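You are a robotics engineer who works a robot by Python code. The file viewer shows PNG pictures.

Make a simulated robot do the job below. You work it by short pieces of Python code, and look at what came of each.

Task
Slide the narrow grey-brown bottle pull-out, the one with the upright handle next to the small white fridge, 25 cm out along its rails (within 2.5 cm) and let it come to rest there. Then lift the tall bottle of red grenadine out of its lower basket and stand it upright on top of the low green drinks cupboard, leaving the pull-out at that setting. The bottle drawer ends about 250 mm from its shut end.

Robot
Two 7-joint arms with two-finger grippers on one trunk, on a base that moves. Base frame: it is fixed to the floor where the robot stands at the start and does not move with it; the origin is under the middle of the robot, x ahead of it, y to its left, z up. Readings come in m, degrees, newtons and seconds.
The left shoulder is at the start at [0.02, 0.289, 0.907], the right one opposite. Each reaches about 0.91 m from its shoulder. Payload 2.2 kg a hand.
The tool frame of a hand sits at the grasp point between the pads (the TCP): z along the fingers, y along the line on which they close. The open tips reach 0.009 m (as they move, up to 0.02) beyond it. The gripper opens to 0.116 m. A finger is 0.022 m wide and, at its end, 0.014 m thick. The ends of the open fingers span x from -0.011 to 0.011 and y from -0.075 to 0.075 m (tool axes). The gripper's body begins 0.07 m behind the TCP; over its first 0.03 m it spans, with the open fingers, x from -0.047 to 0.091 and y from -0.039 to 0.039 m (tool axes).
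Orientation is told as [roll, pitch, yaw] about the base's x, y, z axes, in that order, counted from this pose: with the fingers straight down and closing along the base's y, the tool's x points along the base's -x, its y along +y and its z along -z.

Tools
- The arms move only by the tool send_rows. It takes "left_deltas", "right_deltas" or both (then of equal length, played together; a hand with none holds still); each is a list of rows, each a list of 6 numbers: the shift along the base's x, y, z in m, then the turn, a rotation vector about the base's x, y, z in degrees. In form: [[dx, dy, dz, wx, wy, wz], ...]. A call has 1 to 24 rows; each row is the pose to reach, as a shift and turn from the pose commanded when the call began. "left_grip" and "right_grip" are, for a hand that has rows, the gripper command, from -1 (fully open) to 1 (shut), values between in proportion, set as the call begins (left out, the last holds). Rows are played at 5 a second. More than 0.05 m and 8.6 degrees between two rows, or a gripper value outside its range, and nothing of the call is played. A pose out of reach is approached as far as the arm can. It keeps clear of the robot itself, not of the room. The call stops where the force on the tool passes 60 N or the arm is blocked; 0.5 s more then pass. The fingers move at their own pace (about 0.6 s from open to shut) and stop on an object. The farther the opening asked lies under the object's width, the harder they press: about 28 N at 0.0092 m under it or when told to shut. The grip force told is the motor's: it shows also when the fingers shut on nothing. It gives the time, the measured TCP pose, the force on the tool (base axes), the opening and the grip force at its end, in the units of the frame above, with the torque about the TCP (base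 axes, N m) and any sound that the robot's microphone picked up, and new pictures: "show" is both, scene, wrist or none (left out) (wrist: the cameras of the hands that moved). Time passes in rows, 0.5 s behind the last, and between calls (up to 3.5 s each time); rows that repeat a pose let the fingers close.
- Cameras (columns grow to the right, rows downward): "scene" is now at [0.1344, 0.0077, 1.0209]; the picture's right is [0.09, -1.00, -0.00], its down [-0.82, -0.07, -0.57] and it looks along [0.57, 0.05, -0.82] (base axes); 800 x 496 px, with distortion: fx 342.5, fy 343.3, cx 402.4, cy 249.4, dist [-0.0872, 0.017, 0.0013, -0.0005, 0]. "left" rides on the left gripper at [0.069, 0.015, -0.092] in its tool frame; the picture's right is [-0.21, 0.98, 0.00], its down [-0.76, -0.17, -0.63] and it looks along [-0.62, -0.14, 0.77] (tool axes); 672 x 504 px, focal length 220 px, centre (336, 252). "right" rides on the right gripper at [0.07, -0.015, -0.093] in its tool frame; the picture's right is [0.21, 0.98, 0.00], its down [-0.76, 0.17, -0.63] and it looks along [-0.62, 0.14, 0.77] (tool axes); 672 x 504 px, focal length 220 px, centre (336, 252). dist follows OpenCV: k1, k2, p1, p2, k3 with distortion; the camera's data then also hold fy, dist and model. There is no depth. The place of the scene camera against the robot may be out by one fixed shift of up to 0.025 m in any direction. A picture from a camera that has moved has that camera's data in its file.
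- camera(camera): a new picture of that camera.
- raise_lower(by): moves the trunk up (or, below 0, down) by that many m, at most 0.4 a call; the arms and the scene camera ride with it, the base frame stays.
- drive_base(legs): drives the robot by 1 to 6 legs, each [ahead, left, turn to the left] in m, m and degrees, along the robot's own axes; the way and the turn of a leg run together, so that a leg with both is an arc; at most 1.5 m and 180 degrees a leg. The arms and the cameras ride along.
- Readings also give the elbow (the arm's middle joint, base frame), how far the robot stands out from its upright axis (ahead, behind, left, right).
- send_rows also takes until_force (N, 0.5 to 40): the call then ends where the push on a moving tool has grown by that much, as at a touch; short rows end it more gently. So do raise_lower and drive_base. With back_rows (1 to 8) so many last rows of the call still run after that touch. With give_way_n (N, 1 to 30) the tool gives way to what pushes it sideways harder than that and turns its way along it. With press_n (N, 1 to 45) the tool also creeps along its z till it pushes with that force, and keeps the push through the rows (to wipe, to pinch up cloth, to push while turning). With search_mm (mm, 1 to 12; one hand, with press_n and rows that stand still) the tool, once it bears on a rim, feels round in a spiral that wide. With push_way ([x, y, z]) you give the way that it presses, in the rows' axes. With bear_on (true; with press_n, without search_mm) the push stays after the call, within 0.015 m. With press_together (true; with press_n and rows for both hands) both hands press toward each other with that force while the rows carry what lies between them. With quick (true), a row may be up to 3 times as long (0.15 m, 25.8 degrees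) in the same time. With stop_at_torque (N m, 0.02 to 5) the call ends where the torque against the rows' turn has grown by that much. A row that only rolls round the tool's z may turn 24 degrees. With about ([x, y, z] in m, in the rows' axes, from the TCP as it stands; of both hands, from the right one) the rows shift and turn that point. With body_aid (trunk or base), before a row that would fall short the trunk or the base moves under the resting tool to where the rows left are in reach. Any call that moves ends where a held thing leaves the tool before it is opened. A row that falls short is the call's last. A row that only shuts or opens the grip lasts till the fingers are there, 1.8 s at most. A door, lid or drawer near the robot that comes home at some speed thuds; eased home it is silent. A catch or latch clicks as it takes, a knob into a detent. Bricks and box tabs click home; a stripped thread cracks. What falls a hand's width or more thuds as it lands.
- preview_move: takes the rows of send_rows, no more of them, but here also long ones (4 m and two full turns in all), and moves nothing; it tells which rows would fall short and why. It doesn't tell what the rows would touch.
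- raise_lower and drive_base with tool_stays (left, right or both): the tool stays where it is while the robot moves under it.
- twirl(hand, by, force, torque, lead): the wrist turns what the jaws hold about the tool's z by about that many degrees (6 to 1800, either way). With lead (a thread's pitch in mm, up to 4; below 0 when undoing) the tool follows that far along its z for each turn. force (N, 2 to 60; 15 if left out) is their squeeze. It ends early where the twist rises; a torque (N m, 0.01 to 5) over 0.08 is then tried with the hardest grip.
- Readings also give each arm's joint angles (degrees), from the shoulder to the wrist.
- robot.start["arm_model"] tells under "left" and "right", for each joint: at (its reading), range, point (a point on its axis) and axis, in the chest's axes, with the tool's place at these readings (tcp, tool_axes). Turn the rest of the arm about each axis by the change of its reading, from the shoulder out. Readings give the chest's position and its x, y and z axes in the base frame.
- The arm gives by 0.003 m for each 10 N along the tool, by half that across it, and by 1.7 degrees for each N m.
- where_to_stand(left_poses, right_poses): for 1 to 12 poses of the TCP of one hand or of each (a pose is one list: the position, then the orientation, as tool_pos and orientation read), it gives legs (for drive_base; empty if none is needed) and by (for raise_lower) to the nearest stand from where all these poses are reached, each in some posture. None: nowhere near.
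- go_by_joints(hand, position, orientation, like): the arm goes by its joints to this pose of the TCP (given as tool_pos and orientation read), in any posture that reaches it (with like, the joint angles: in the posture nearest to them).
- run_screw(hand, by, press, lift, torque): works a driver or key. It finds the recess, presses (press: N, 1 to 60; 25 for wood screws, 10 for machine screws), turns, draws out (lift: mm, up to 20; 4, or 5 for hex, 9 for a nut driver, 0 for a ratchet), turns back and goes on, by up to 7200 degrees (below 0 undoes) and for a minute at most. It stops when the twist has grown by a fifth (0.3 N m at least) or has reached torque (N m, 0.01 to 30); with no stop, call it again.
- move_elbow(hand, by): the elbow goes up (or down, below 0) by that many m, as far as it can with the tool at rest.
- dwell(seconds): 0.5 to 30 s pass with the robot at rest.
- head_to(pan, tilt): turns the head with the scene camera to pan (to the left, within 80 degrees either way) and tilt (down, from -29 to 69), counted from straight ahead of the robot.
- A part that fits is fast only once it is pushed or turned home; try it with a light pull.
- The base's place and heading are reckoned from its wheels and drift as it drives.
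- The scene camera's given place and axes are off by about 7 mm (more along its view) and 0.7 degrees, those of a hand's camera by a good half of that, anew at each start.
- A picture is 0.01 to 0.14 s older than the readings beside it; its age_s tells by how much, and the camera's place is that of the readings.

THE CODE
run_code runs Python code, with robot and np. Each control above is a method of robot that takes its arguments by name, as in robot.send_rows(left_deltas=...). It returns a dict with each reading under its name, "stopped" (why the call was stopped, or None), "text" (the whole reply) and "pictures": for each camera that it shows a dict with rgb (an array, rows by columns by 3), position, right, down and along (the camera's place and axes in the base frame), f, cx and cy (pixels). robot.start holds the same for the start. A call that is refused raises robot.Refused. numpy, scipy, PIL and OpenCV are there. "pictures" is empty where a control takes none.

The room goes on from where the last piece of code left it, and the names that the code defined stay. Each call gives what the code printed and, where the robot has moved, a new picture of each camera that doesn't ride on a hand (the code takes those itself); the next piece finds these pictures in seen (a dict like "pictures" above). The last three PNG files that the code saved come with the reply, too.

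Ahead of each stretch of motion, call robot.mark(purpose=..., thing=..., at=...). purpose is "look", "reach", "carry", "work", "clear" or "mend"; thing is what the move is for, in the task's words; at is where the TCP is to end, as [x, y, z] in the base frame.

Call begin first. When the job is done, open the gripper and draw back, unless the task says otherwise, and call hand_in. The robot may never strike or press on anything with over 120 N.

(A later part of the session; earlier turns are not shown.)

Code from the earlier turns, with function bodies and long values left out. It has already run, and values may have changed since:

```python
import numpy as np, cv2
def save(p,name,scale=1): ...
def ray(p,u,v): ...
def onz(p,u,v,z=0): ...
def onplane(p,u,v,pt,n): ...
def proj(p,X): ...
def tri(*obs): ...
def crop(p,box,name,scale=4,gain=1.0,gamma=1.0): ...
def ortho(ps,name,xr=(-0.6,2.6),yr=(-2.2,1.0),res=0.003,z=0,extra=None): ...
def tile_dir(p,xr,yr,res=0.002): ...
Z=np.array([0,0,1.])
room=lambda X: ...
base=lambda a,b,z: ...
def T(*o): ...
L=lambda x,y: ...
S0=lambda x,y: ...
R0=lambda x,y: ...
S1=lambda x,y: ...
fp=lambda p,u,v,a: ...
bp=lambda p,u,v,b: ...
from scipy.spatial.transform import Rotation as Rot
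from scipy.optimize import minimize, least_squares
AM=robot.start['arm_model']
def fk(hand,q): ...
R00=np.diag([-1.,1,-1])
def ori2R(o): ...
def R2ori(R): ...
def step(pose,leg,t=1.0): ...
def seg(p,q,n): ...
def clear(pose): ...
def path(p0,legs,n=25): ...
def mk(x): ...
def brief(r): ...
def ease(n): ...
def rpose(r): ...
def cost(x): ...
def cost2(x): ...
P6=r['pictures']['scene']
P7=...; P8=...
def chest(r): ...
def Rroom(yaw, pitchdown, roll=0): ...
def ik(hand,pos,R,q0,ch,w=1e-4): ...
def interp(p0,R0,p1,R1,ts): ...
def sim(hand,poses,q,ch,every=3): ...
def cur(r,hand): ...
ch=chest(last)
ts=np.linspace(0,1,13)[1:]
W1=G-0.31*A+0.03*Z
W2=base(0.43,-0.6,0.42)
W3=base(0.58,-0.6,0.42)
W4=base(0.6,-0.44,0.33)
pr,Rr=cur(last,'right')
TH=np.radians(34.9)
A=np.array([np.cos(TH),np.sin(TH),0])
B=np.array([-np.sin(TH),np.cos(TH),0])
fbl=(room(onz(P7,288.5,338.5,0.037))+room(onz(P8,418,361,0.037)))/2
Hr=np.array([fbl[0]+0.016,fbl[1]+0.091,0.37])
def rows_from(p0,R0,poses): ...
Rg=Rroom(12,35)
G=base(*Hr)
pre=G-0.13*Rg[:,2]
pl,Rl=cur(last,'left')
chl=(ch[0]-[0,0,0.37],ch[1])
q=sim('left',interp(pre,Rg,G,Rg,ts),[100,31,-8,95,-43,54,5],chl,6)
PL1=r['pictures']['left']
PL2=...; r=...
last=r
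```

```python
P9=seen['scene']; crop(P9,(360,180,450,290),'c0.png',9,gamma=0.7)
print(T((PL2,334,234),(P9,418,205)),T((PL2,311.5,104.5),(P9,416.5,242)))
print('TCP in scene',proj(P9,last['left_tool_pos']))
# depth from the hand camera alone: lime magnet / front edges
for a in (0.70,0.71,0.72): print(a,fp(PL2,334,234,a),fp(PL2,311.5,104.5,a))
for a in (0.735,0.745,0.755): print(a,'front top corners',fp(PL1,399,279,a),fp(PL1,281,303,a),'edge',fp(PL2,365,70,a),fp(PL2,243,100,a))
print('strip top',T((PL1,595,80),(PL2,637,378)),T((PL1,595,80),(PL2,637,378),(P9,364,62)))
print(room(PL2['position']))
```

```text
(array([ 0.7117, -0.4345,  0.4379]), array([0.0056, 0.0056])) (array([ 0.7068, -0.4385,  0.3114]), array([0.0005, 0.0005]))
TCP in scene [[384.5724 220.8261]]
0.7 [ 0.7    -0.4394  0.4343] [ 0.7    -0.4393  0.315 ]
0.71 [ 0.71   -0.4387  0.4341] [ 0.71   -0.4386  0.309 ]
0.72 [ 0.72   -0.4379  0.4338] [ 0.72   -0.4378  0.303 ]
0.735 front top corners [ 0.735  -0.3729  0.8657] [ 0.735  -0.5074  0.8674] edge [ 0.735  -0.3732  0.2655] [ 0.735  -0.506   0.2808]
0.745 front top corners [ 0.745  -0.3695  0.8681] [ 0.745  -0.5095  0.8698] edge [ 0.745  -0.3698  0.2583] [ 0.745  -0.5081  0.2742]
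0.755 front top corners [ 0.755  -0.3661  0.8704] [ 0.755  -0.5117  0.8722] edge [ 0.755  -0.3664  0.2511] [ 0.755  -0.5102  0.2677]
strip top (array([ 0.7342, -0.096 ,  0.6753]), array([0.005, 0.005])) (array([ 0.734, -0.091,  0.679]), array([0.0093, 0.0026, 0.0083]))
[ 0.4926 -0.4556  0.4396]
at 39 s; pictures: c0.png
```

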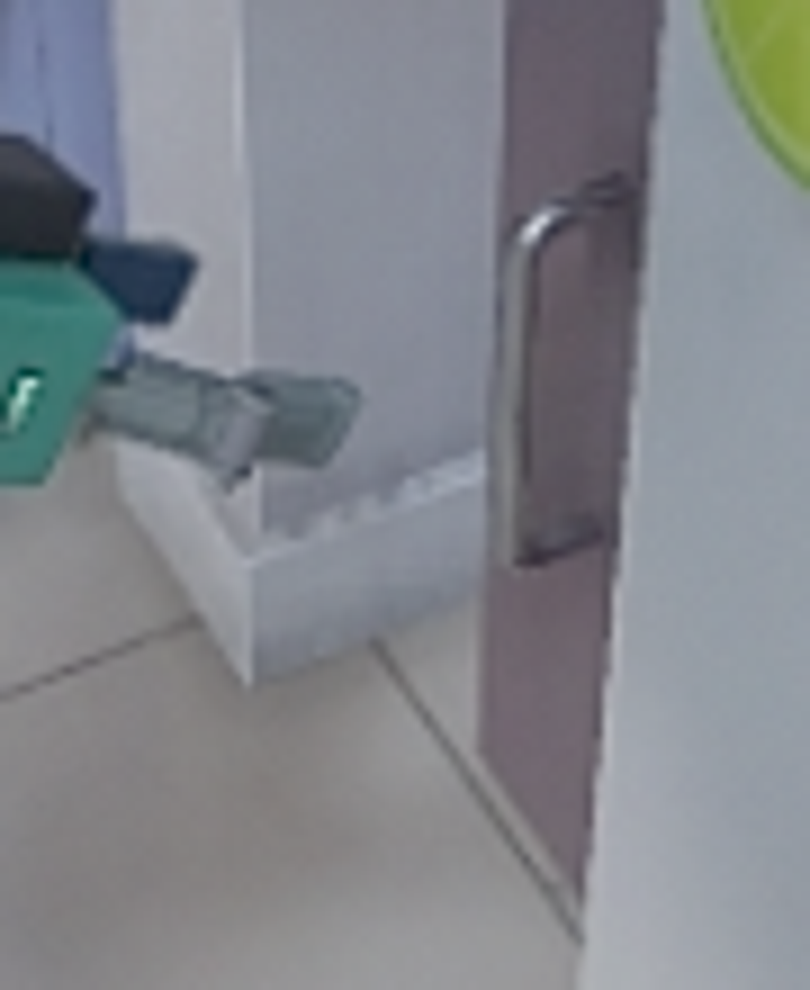

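```python
CMD=[pre.copy(),Rg.copy()]
CMD=list(cur(last,'left'))
def go(poses,**kw):
    global CMD,last
    r=robot.send_rows(left_deltas=rows_from(CMD[0],CMD[1],poses),**kw); last=r
    CMD=[poses[-1][0].copy(),poses[-1][1].copy()] if r['stopped'] is None and 'give_way_n' not in kw else list(cur(r,'left'))
    print('stopped',r['stopped'],'| tcp',room(r['left_tool_pos']),r['left_orientation'],'F',room(r['left_contact_force']).round(1),'M',r['left_moment'],'open',r['left_opening'],r['left_gripper_force'],'\n  q',r['left_joint angles'],'elb',room(r['left_elbow']),'chest z',r['chest position'][2],'right',room(r['right_tool_pos']))
    for k in r:
        if k not in robot.start and 'allow' not in k: print('  *',k,r[k])
    return r
G=base(0.708,-0.4385,0.375); Rg=Rroom(5,35)
robot.mark(purpose='reach',thing='upright handle of the bottle pull-out',at=[float(x) for x in G])
r=go(interp(*CMD,G,Rg,ease(7)),show='both')
PL3=r['pictures']['left']; P10=r['pictures']['scene']; save(PL3,'l.png',2); crop(P10,(360,180,450,290),'c0.png',9,gamma=0.7)
print(proj(PL3,[base(0.711,-0.4385,0.434),base(0.711,-0.4385,0.308),r['left_tool_pos']]))
```

```text
stopped None | tcp [ 0.7086 -0.4388  0.3743] [-0.3, -55.4, 40.3] F [ 0.5 -0.6  0.6] M [-0.02, -0.01, -0.02] open 0.0566 0.0 
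  q [77.5, 25.1, 1.7, 56.2, -56.0, 42.9, 25.2] elb [ 0.4363 -0.5799  0.7975] chest z 0.8961 right [ 0.8656 -1.074   0.9679]
[[355.3752 349.9351]
 [314.6707 116.9709]
 [336.0525 243.9362]]
at 42 s; pictures: scene, l.png, c0.png
```

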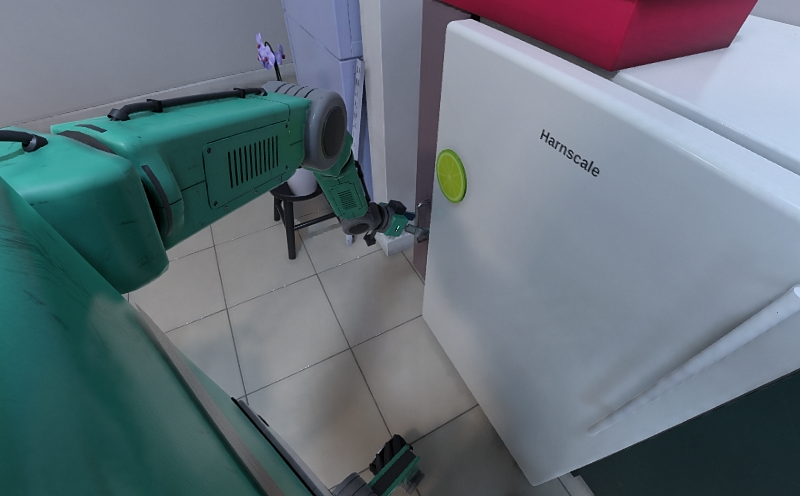

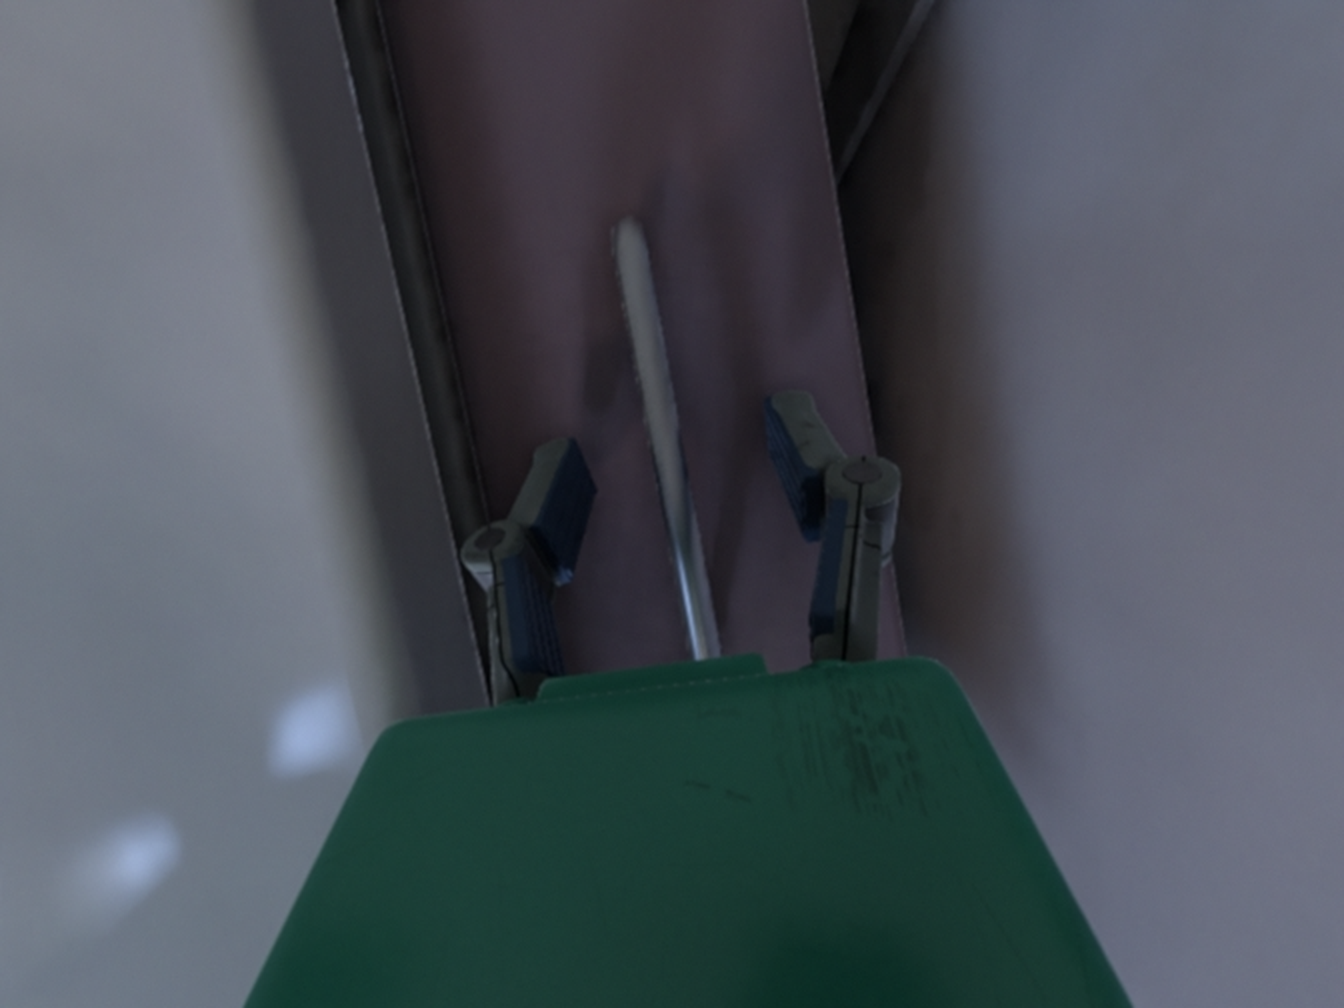

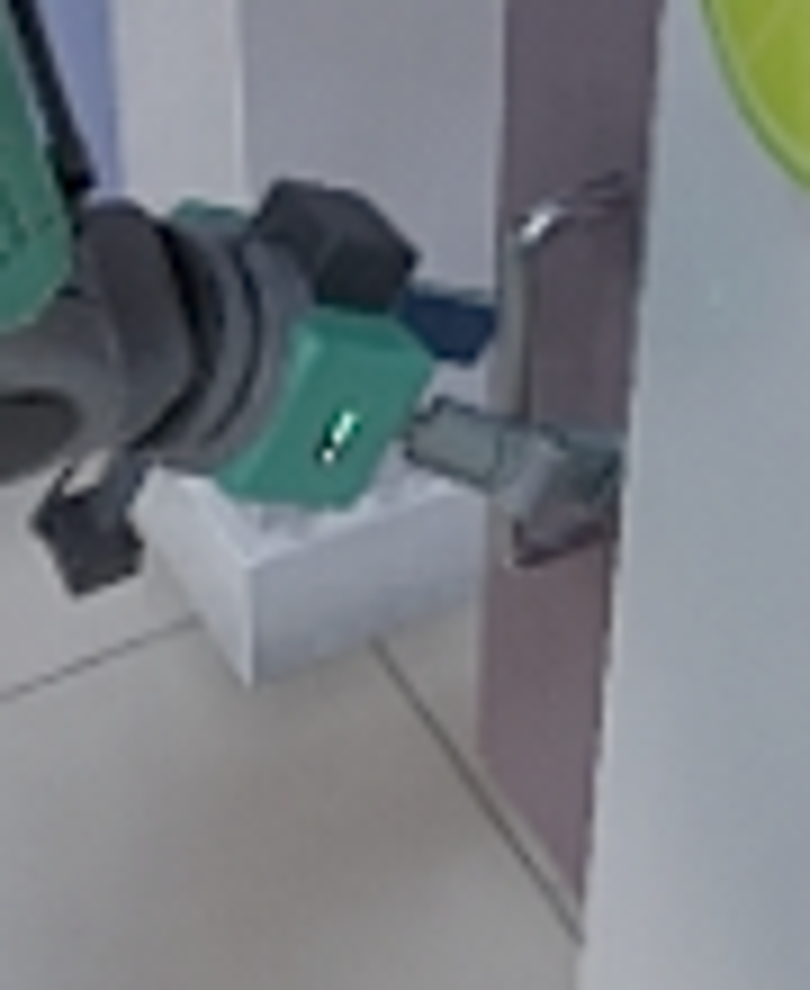

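```python
E=G-0.252*A
print(robot.preview_move(left_deltas=rows_from(*CMD,interp(*CMD,E,Rg,ease(8))))['text'])
robot.mark(purpose='work',thing='bottle pull-out',at=[float(x) for x in E])
r=go([tuple(CMD)],left_grip=1.0,show='wrist'); PL4=r['pictures']['left']; Gs=np.array(r['left_tool_pos'])
if r['stopped'] is None and 0.003<r['left_opening']<0.02:
    t=np.linspace(0,1,21)[1:]; t=0.15*t+0.85*(3*t*t-2*t**3)
    r=go(interp(*CMD,E,Rg,t),give_way_n=8,show='both')
    PL5=r['pictures']['left']; P11=r['pictures']['scene']
    print('travel',room(np.array(r['left_tool_pos'])-Gs))
    save(np.hstack([PL4['rgb'],PL5['rgb']]),'l.png'); crop(P11,(230,0,480,340),'c0.png',4,gamma=0.7)
```

```text
every row is in reach
stopped None | tcp [ 0.71   -0.4394  0.3748] [-0.3, -55.4, 40.2] F [ 1.2 -1.3  0.3] M [0.0, 0.01, 0.01] open 0.0064 27.7 
  q [77.4, 25.0, 1.7, 56.2, -56.0, 42.9, 25.1] elb [ 0.4411 -0.5803  0.7959] chest z 0.8961 right [ 0.8647 -1.0753  0.9687]
  * left_mean force [0.62, -0.07, 0.03]
  * right_mean force [0.1, -0.09, 0.07]
stopped None | tcp [ 0.4598 -0.4385  0.3752] [-0.3, -55.6, 40.3] F [ 4.5 -0.4  0. ] M [0.01, -0.03, -0.03] open 0.0064 27.4 
  q [80.2, 42.2, -8.0, 85.0, -59.3, 69.3, 6.3] elb [ 0.3541 -0.5115  0.8205] chest z 0.8961 right [ 0.8647 -1.0752  0.9687]
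travel [-0.2501  0.001   0.0004]
at 47 s; pictures: scene, l.png, c0.png
```

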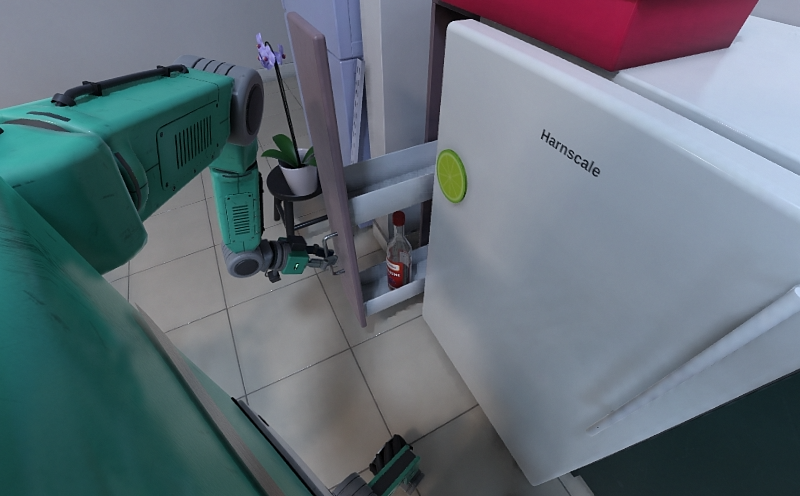

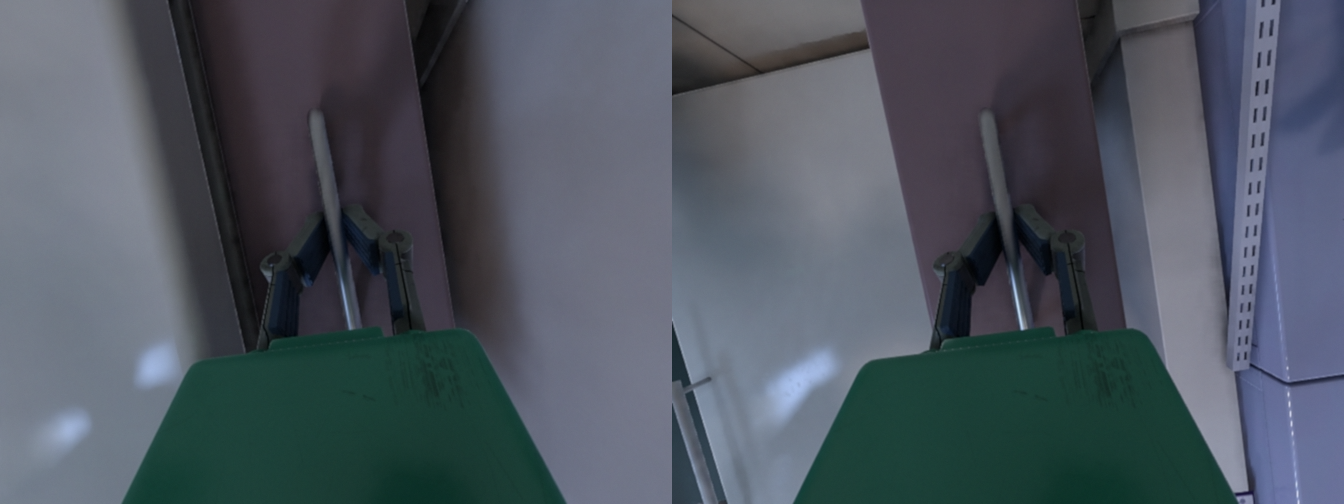

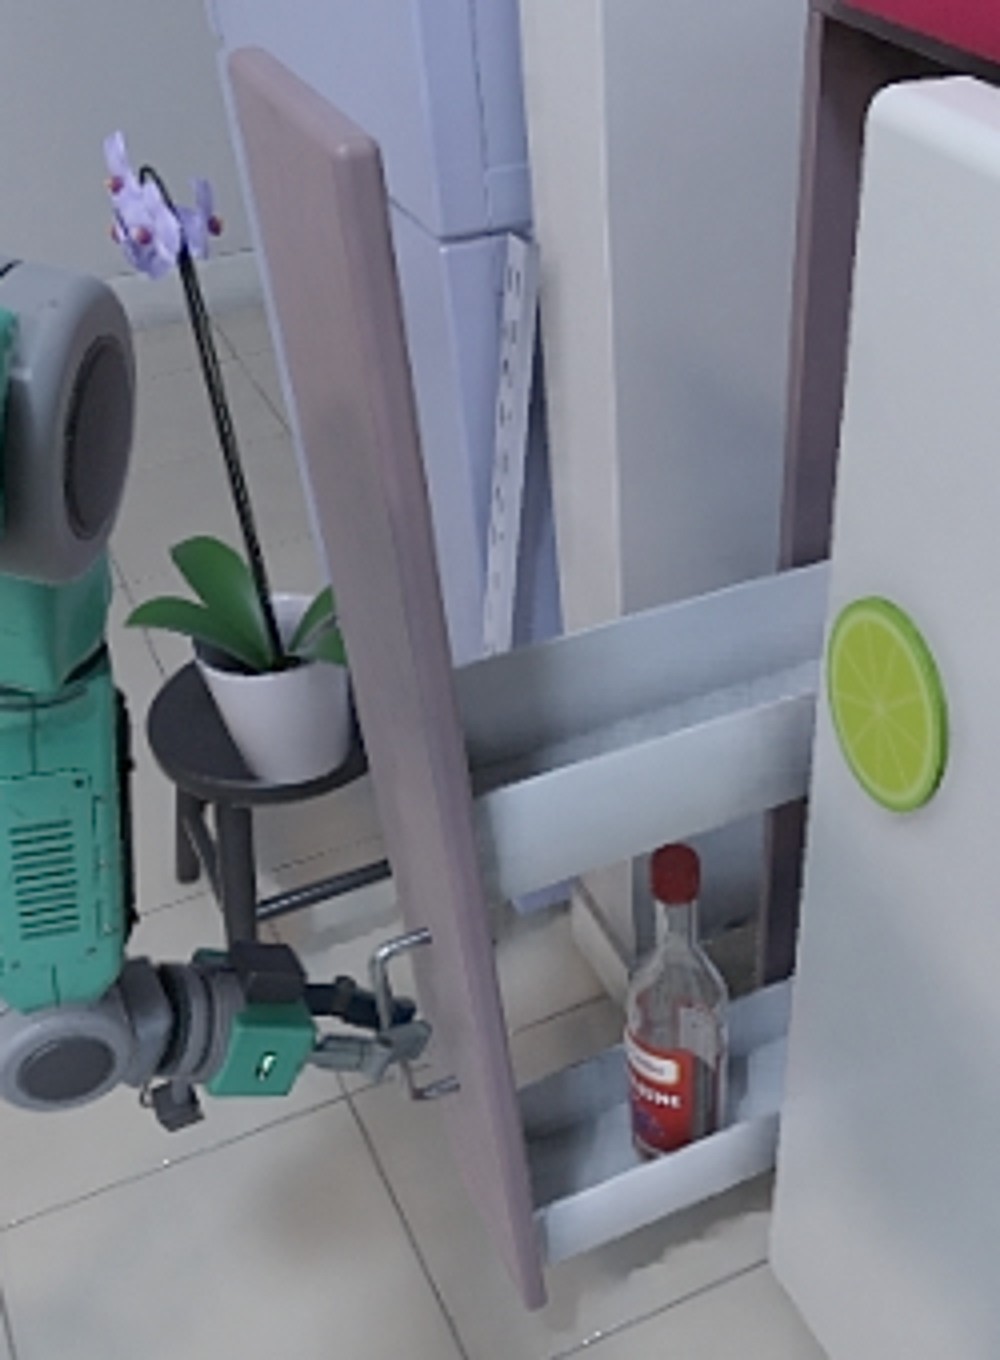

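```python
S=lambda x,y:(P11,230+x/4-0.375,y/4-0.375)
print('handle',bp(*S(381,952),-0.4385),bp(*S(418,1095),-0.4385))
print('front near edge top',bp(*S(343,150),-0.51),bp(*S(378,140),-0.51),'bottom',bp(*S(530,1310),-0.51),bp(*S(546,1303),-0.51),'far top',bp(*S(230,55),-0.367))
for b in (-0.485,-0.495):
    print('upper near top',bp(*S(475,797),b),bp(*S(812,662),b),'bottom',bp(*S(497,905),b),bp(*S(806,795),b))
    print('lower near top',bp(*S(545,1210),b),bp(*S(778,1110),b),'bottom',bp(*S(552,1263),b),bp(*S(775,1163),b))
print('far top upper',bp(*S(455,667),-0.387),bp(*S(828,560),-0.387),'lower',bp(*S(520,1085),-0.387),bp(*S(790,980),-0.387),'floor',bp(*S(530,1142),-0.387),bp(*S(785,1038),-0.387))
for b in (-0.42,-0.4385,-0.455):
    print('cap',bp(*S(675,858),b),'base',bp(*S(678,1128),b),'L/R',bp(*S(625,1010),b),bp(*S(728,1010),b),'neck',bp(*S(677,935),b))
print(room(P11['position']))
crop(P11,(350,190,440,325),'c0.png',8,gamma=0.7)
```

```text
handle [ 0.459  -0.4385  0.4517] [ 0.4602 -0.4385  0.3163]
front near edge top [ 0.4948 -0.51    0.8844] [ 0.5071 -0.51    0.8857] bottom [ 0.4898 -0.51    0.1227] [ 0.5026 -0.51    0.1224] far top [ 0.4929 -0.367   0.886 ]
upper near top [ 0.515  -0.485   0.5796] [ 0.7107 -0.485   0.5968] bottom [ 0.5182 -0.485   0.5026] [ 0.7134 -0.485   0.5033]
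lower near top [ 0.5199 -0.485   0.2009] [ 0.7105 -0.485   0.2001] bottom [ 0.5192 -0.485   0.1292] [ 0.7115 -0.485   0.1304]
upper near top [ 0.5121 -0.495   0.5882] [ 0.704 -0.495  0.605] bottom [ 0.5152 -0.495   0.5126] [ 0.7067 -0.495   0.5134]
lower near top [ 0.5169 -0.495   0.2167] [ 0.7038 -0.495   0.216 ] bottom [ 0.5162 -0.495   0.1464] [ 0.7048 -0.495   0.1476]
far top upper [ 0.543  -0.387   0.5882] [ 0.7822 -0.387   0.5876] lower [ 0.5443 -0.387   0.2187] [ 0.7777 -0.387   0.2152] floor [ 0.5453 -0.387   0.1457] [ 0.7772 -0.387   0.1436]
cap [ 0.6596 -0.42    0.4237] base [ 0.659  -0.42    0.1319] L/R [ 0.6185 -0.42    0.2971] [ 0.7022 -0.42    0.2525] neck [ 0.6603 -0.42    0.3525]
cap [ 0.6502 -0.4385  0.4427] base [ 0.6497 -0.4385  0.1601] L/R [ 0.6105 -0.4385  0.3201] [ 0.6915 -0.4385  0.2769] neck [ 0.6509 -0.4385  0.3737]
cap [ 0.6419 -0.455   0.4596] base [ 0.6414 -0.455   0.1852] L/R [ 0.6033 -0.455   0.3406] [ 0.682  -0.455   0.2986] neck [ 0.6426 -0.455   0.3926]
[ 0.3647 -1.0041  1.0229]
at 47 s; pictures: c0.png
```

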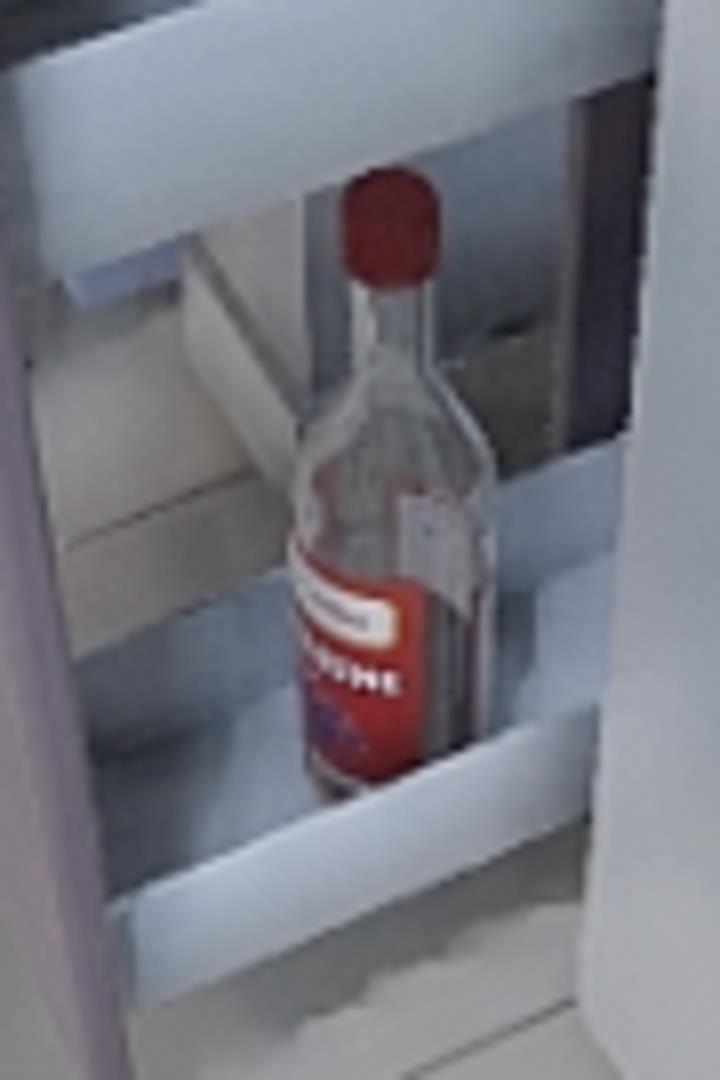

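```python
from scipy.interpolate import CubicSpline, PchipInterpolator
BOX=dict(front=([0.494,-0.511,0.10],[0.513,-0.366,0.872]),fridge=([0.696,-1.075,0.03],[1.3,-0.522,0.875]),upper=([0.513,-0.495,0.492],[1.0,-0.382,0.58]),lower=([0.513,-0.495,0.125],[1.0,-0.382,0.2]))
def dbox(P,bx):
    lo,hi=map(np.array,bx); d=np.maximum(lo-P,P-hi); return np.linalg.norm(np.maximum(d,0),axis=-1)+np.minimum(d.max(-1),0)
def hand_pts(op):
    h=op/2+0.017; pts=[]
    for s in(-1,1):
        for x in(-0.011,0.011):
            for z,y in((0.018,h-0.003),(0.0,h),(-0.022,h+0.008),(-0.045,(h+0.047)/2),(0.018,op/2)): pts.append((x,s*y,z))
        for x in(-0.047,0.04): pts+= [(x,s*0.039,-0.07),(x,s*0.039,-0.1)]
    pts+=[(0.091,0.035,-0.08),(0.091,0.0,-0.08),(0.095,0.02,-0.11)]
    return np.array(pts)
def simc(poses,q,ch,op=0.1,every=2):
    HP=hand_pts(op)
    for i,(p,R) in enumerate(poses):
        q,e,pts=ik('left',p,R,q,ch); pr_=room(pts)
        fa=np.linspace(pr_[4],pr_[5],8); hp=room(HP@R.T+p)
        out={k:(round(float(min(dbox(pr_[3],b)-0.07,dbox(fa,b).min()-0.052)),3),round(float(dbox(hp,b).min()),3)) for k,b in BOX.items()}
        if i%every==every-1 or i==len(poses)-1: print(np.round(room(p),3),np.round(q).astype(int),round(e,3),'elb',np.round(pr_[3],2),out)
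    return q
def spline(W,n):
    W=np.array(W,float); d=np.r_[0,np.cumsum(np.linalg.norm(np.diff(W[:,:3],axis=0),axis=1)+0.002*np.abs(np.diff(W[:,3:],axis=0)).sum(1))]
    f=PchipInterpolator(d/d[-1],W); return [(base(*w[:3]),Rroom(w[3],w[4])) for w in f(ease(n))]
c0=room(CMD[0])
way=spline([[*c0,5,35],[0.41,-0.455,0.38,8,35],[0.41,-0.55,0.365,25,35],[0.47,-0.615,0.33,48,35],[0.563,-0.602,0.29,62,35]],18)
q=simc(way,last['left_joint angles'],chest(last))
q=simc(interp(*way[-1],base(0.65,-0.4385,0.275),Rroom(62,35),ease(8)),q,chest(last))
print(robot.preview_move(left_deltas=rows_from(*CMD,way+[(base(0.65,-0.4385,0.275),Rroom(62,35))]))['text'])
```

```text
[ 0.423 -0.446  0.379] [ 80  44  -9  89 -59  72   4] 0.0 elb [ 0.34 -0.5   0.82] {'front': (0.086, 0.043), 'fridge': (0.288, 0.246), 'upper': (0.172, 0.121), 'lower': (0.343, 0.177)}
[ 0.41  -0.466  0.379] [ 80  45  -8  94 -55  73  -1] 0.0 elb [ 0.33 -0.5   0.82] {'front': (0.089, 0.054), 'fridge': (0.292, 0.254), 'upper': (0.18, 0.132), 'lower': (0.351, 0.183)}
[ 0.41  -0.51   0.373] [ 78  44  -2 102 -45  77  -8] 0.0 elb [ 0.34 -0.51  0.81] {'front': (0.084, 0.064), 'fridge': (0.286, 0.247), 'upper': (0.173, 0.141), 'lower': (0.348, 0.184)}
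[ 0.41  -0.555  0.363] [ 73  42   6 108 -32  83 -14] 0.0 elb [ 0.35 -0.52  0.79] {'front': (0.077, 0.087), 'fridge': (0.279, 0.238), 'upper': (0.163, 0.16), 'lower': (0.352, 0.186)}
[ 0.432 -0.594  0.349] [ 68  38  17 109 -18  88 -16] 0.0 elb [ 0.36 -0.54  0.76] {'front': (0.063, 0.081), 'fridge': (0.262, 0.209), 'upper': (0.142, 0.168), 'lower': (0.347, 0.175)}
[ 0.467 -0.615  0.332] [ 64  33  27 104  -4  89 -17] 0.0 elb [ 0.38 -0.56  0.74] {'front': (0.052, 0.074), 'fridge': (0.244, 0.168), 'upper': (0.126, 0.171), 'lower': (0.334, 0.158)}
[ 0.501 -0.614  0.316] [ 63  30  33  97   4  86 -18] 0.0 elb [ 0.39 -0.58  0.72] {'front': (0.05, 0.059), 'fridge': (0.231, 0.131), 'upper': (0.116, 0.167), 'lower': (0.314, 0.136)}
[ 0.535 -0.61   0.301] [ 61  27  37  89  10  83 -20] 0.0 elb [ 0.41 -0.59  0.71] {'front': (0.051, 0.048), 'fridge': (0.196, 0.095), 'upper': (0.11, 0.167), 'lower': (0.295, 0.114)}
[ 0.563 -0.602  0.29 ] [ 60  25  40  82  14  79 -22] 0.0 elb [ 0.41 -0.61  0.71] {'front': (0.056, 0.042), 'fridge': (0.161, 0.067), 'upper': (0.107, 0.169), 'lower': (0.281, 0.099)}
[ 0.581 -0.569  0.287] [ 61  25  40  77  14  73 -23] 0.0 elb [ 0.41 -0.6   0.71] {'front': (0.053, 0.023), 'fridge': (0.143, 0.049), 'upper': (0.093, 0.151), 'lower': (0.253, 0.077)}
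[ 0.606 -0.52   0.282] [ 61  26  40  68  15  64 -26] 0.0 elb [ 0.41 -0.6   0.71] {'front': (0.049, 0.016), 'fridge': (0.117, 0.023), 'upper': (0.074, 0.126), 'lower': (0.215, 0.063)}
[ 0.632 -0.472  0.278] [ 59  25  40  56  17  54 -29] 0.0 elb [ 0.41 -0.61  0.7 ] {'front': (0.035, 0.042), 'fridge': (0.092, 0.006), 'upper': (0.056, 0.118), 'lower': (0.182, 0.059)}
[ 0.65  -0.438  0.275] [ 57  23  41  44  19  46 -32] 0.0 elb [ 0.41 -0.62  0.69] {'front': (0.027, 0.053), 'fridge': (0.074, 0.025), 'upper': (0.043, 0.121), 'lower': (0.164, 0.056)}
every row is in reach
at 47 s; pictures: scene
```

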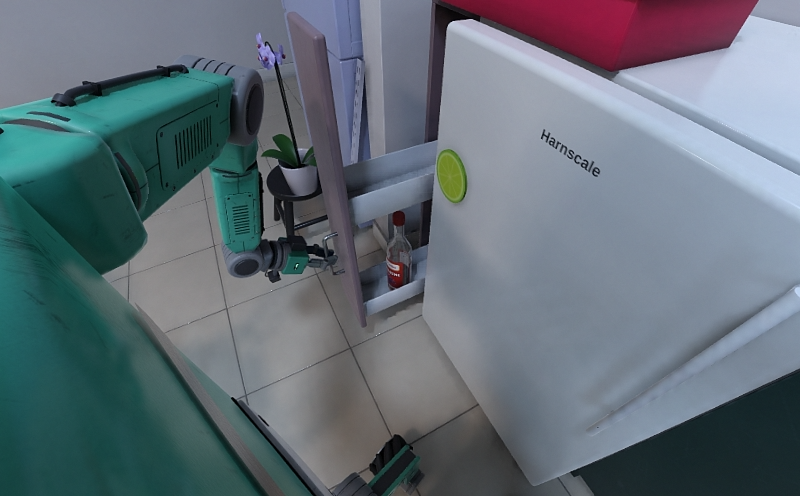

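```python
robot.mark(purpose='clear',thing='upright handle of the bottle pull-out',at=[float(x) for x in base(0.41,-0.45,0.38)])
r=go([tuple(CMD)],left_grip=-0.72)
way=spline([[*c0,5,35],[0.41,-0.45,0.38,7,35],[0.405,-0.55,0.365,25,34],[0.47,-0.618,0.33,48,32],[0.567,-0.603,0.29,64,30]],18)
robot.mark(purpose='reach',thing='tall bottle of red grenadine',at=[float(x) for x in base(0.65,-0.4385,0.275)])
if r['stopped'] is None and r['left_opening']>0.085:
    r=go(way,show='both'); PL6=r['pictures']['left']; P12=r['pictures']['scene']
    crop(PL6,(0,0,672,504),'l.png',2,gamma=0.7); crop(P12,(230,0,480,340),'c0.png',4,gamma=0.7)
```

```text
stopped None | tcp [ 0.4604 -0.4397  0.3742] [-0.4, -55.6, 40.2] F [-1.  -0.4 -0.4] M [-0.02, 0.02, 0.02] open 0.0988 0.1 
  q [80.2, 42.1, -7.9, 84.9, -59.2, 69.1, 6.4] elb [ 0.3532 -0.51    0.8221] chest z 0.8973 right [ 0.8646 -1.0752  0.9687]
  * left_mean force [0.1, 0.28, 0.09]
  * right_mean force [-0.14, 0.08, 0.02]
stopped None | tcp [ 0.5656 -0.6028  0.2893] [0.8, -59.5, 98.4] F [ 0.6  0.3 -1.1] M [0.0, -0.01, -0.01] open 0.0988 0.0 
  q [56.9, 23.4, 43.0, 78.2, 13.2, 84.1, -22.4] elb [ 0.4087 -0.6221  0.6907] chest z 0.8968 right [ 0.8648 -1.0751  0.9686]
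at 55 s; pictures: scene, l.png, c0.png
```

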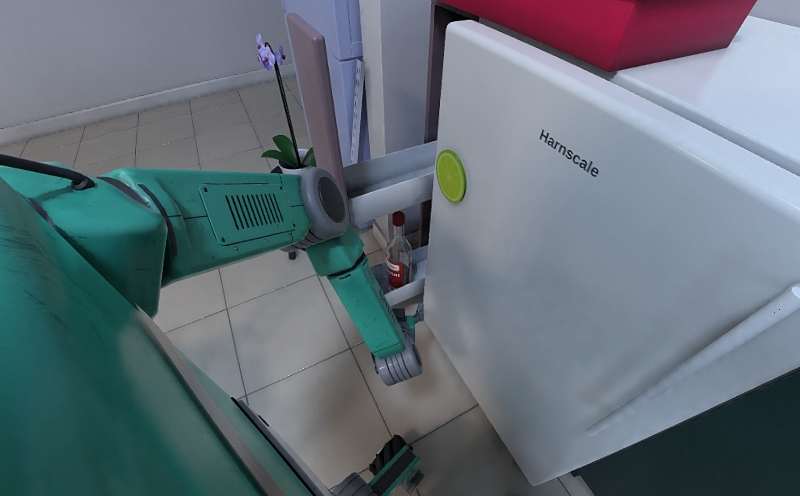

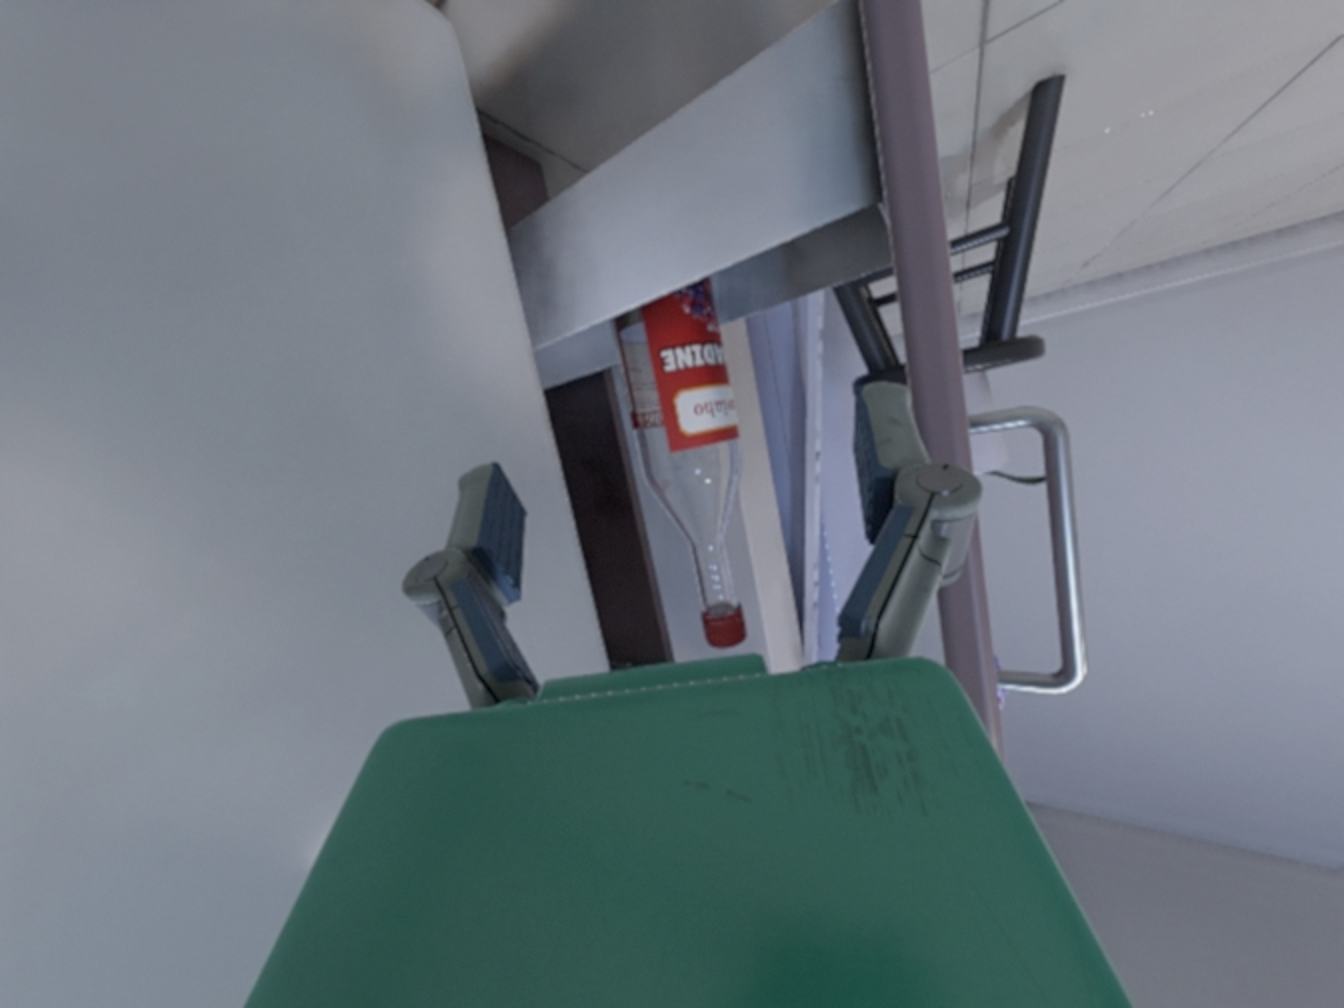

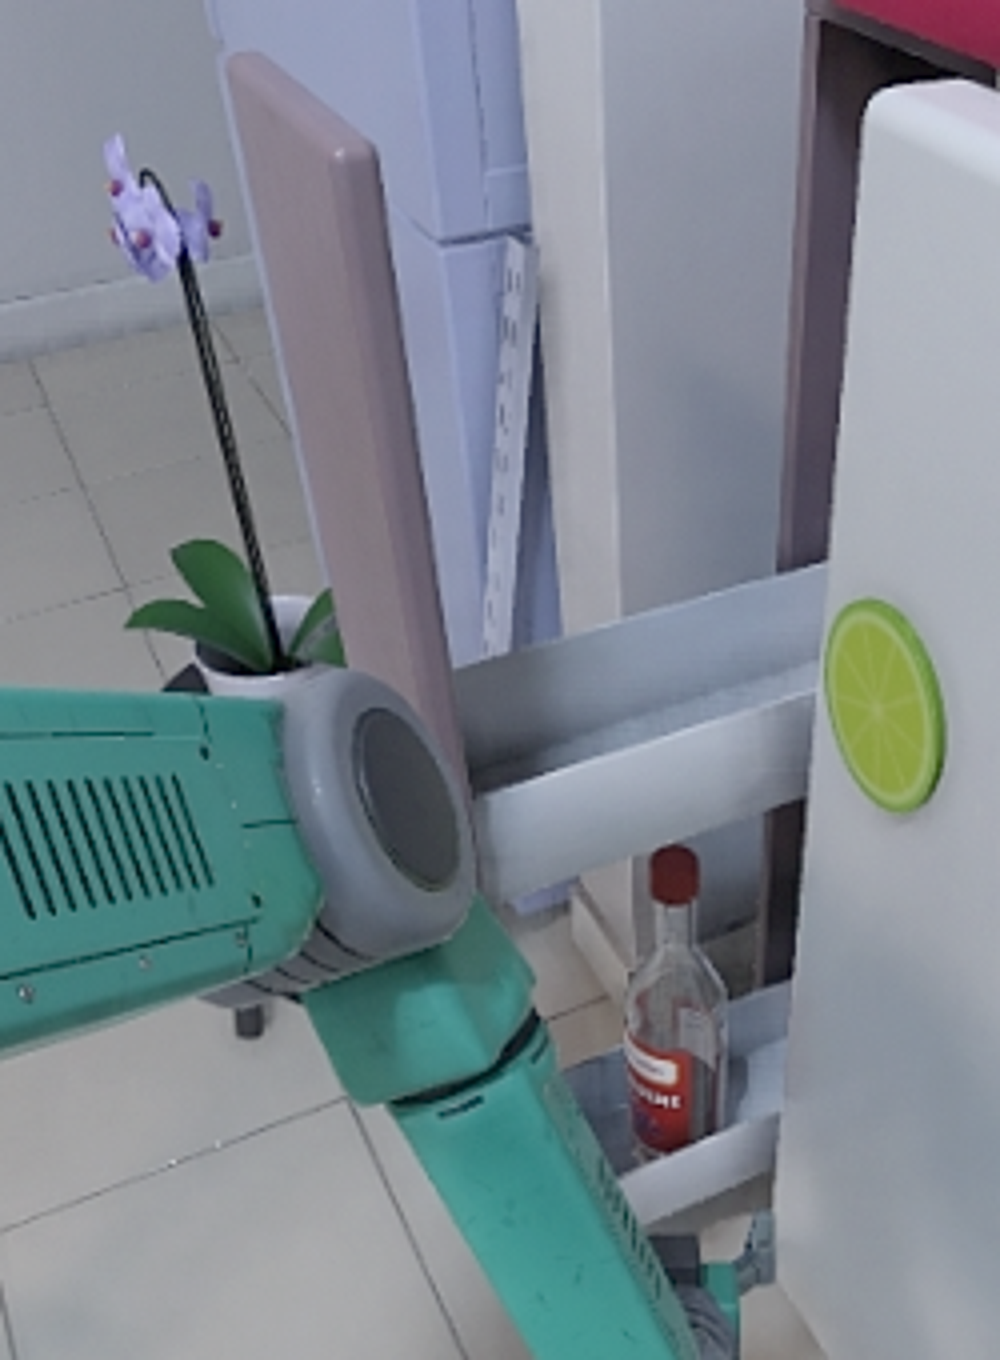

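```python
W=lambda x,y:(PL6,x/2-0.25,y/2-0.25)
print('cam',room(PL6['position']))
print('handle',bp(*W(1056,450),-0.4385),bp(*W(1074,650),-0.4385),bp(*W(1010,417),-0.4385),bp(*W(1030,682),-0.4385))
print('front edge',bp(*W(941,200),-0.511),bp(*W(884,200),-0.511))
for b in (-0.485,-0.495): print('rim',bp(*W(880,204),b),bp(*W(660,297),b),bp(*W(535,348),b),'bottom',bp(*W(700,97),b))
print('far rim',bp(*W(830,288),-0.387),bp(*W(545,388),-0.387))
def az(p,u,v):
    o,d=ray(p,u,v); d=room(d); return np.degrees(np.arctan2(d[1],d[0]))
print('bottle az',az(*W(626,400)),az(*W(733,400)),az(*W(615,325)),az(*W(715,300)),'cap',az(*W(724,625)),'fridge az',az(*W(548,400)),az(*W(600,630)),az(*W(490,160)))
for b in (-0.43,-0.4385,-0.447): print('cap top',bp(*W(726,638),b),'neck base',bp(*W(709,545),b),'shoulder',bp(*W(690,460),b))
# scene camera bias from the handle
P11c=dict(P11); P11c['position']=P11['position']-[0,0,0.014]
print('cap',T(W(726,638),(P11c,*S(675,860)[1:])),'label corner',T(W(670,452),(P11c,350+424/8-0.44,190+581/8-0.44)),'rim corner',T(W(880,204),(P11c,*S(537,1213)[1:])),'handle',T(W(1070,678),(P11c,*S(381,952)[1:])))
# fridge corner from two bearings
o1=room(PL6['position']); 
for p,u,v in [(PL3,150,150),(PL5,240,250),(P11,427,250)]: print('bearing',room(p['position']),az(p,u,v))
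print('lime',T((PL1,125,59),(P11c,450,177)))
print('fridge door side',fp(PL3,197,140,0.74),fp(PL3,170,150,0.71),fp(PL3,150,150,0.696))
print('fridge bottom',room(onz(PL5,100,69,0.037)),room(onz(PL5,10,93,0.037)),room(onz(PL5,190,51,0.037)))
crop(PL6,(280,120,400,340),'c0.png',5,gamma=0.7)
```

```text
cam [ 0.5015 -0.6995  0.2766]
handle [ 0.4654 -0.4385  0.3133] [ 0.464  -0.4385  0.4111] [ 0.4808 -0.4385  0.2954] [ 0.4818 -0.4385  0.4306]
front edge [ 0.4997 -0.511   0.2158] [ 0.5161 -0.511   0.2087]
rim [ 0.5197 -0.485   0.2001] [ 0.6276 -0.485   0.2001] [ 0.7287 -0.485   0.199 ] bottom [ 0.587  -0.485   0.1249]
rim [ 0.5188 -0.495   0.2037] [ 0.6217 -0.495   0.2037] [ 0.7181 -0.495   0.2026] bottom [ 0.583  -0.495   0.1319]
far rim [ 0.5612 -0.387   0.2008] [ 0.8314 -0.387   0.202 ]
bottle az 52.915910431307836 66.18215108850288 53.438643199944934 66.07461481428821 cap 59.88151057546482 fridge az 43.47959999704882 43.4087658562684 43.13641648674351
cap top [ 0.6582 -0.43    0.4264] neck base [ 0.6579 -0.43    0.3541] shoulder [ 0.6604 -0.43    0.2914]
cap top [ 0.6532 -0.4385  0.4216] neck base [ 0.6529 -0.4385  0.3516] shoulder [ 0.6553 -0.4385  0.2909]
cap top [ 0.6483 -0.447   0.4169] neck base [ 0.648  -0.447   0.3492] shoulder [ 0.6503 -0.447   0.2904]
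cap (array([ 0.6534, -0.4354,  0.423 ]), array([0.0014, 0.0014])) label corner (array([ 0.6447, -0.4747,  0.2823]), array([0.0017, 0.0017])) rim corner (array([ 0.515 , -0.4945,  0.2029]), array([0.004, 0.004])) handle (array([ 0.4627, -0.4305,  0.4302]), array([0.0025, 0.0025]))
bearing [ 0.593  -0.4341  0.3708] -38.64756914135957
bearing [ 0.3418 -0.4351  0.3703] -25.8462025251766
bearing [ 0.3647 -1.0041  1.0229] 56.13396818184659
lime (array([ 0.6881, -0.585 ,  0.6308]), array([0.0059, 0.0059]))
fridge door side [ 0.74   -0.5187  0.2921] [ 0.71   -0.5169  0.3104] [ 0.696  -0.5164  0.3158]
fridge bottom [ 0.7095 -0.7793  0.037 ] [ 0.7155 -0.9498  0.037 ] [ 0.7134 -0.6283  0.037 ]
at 55 s; pictures: c0.png
```

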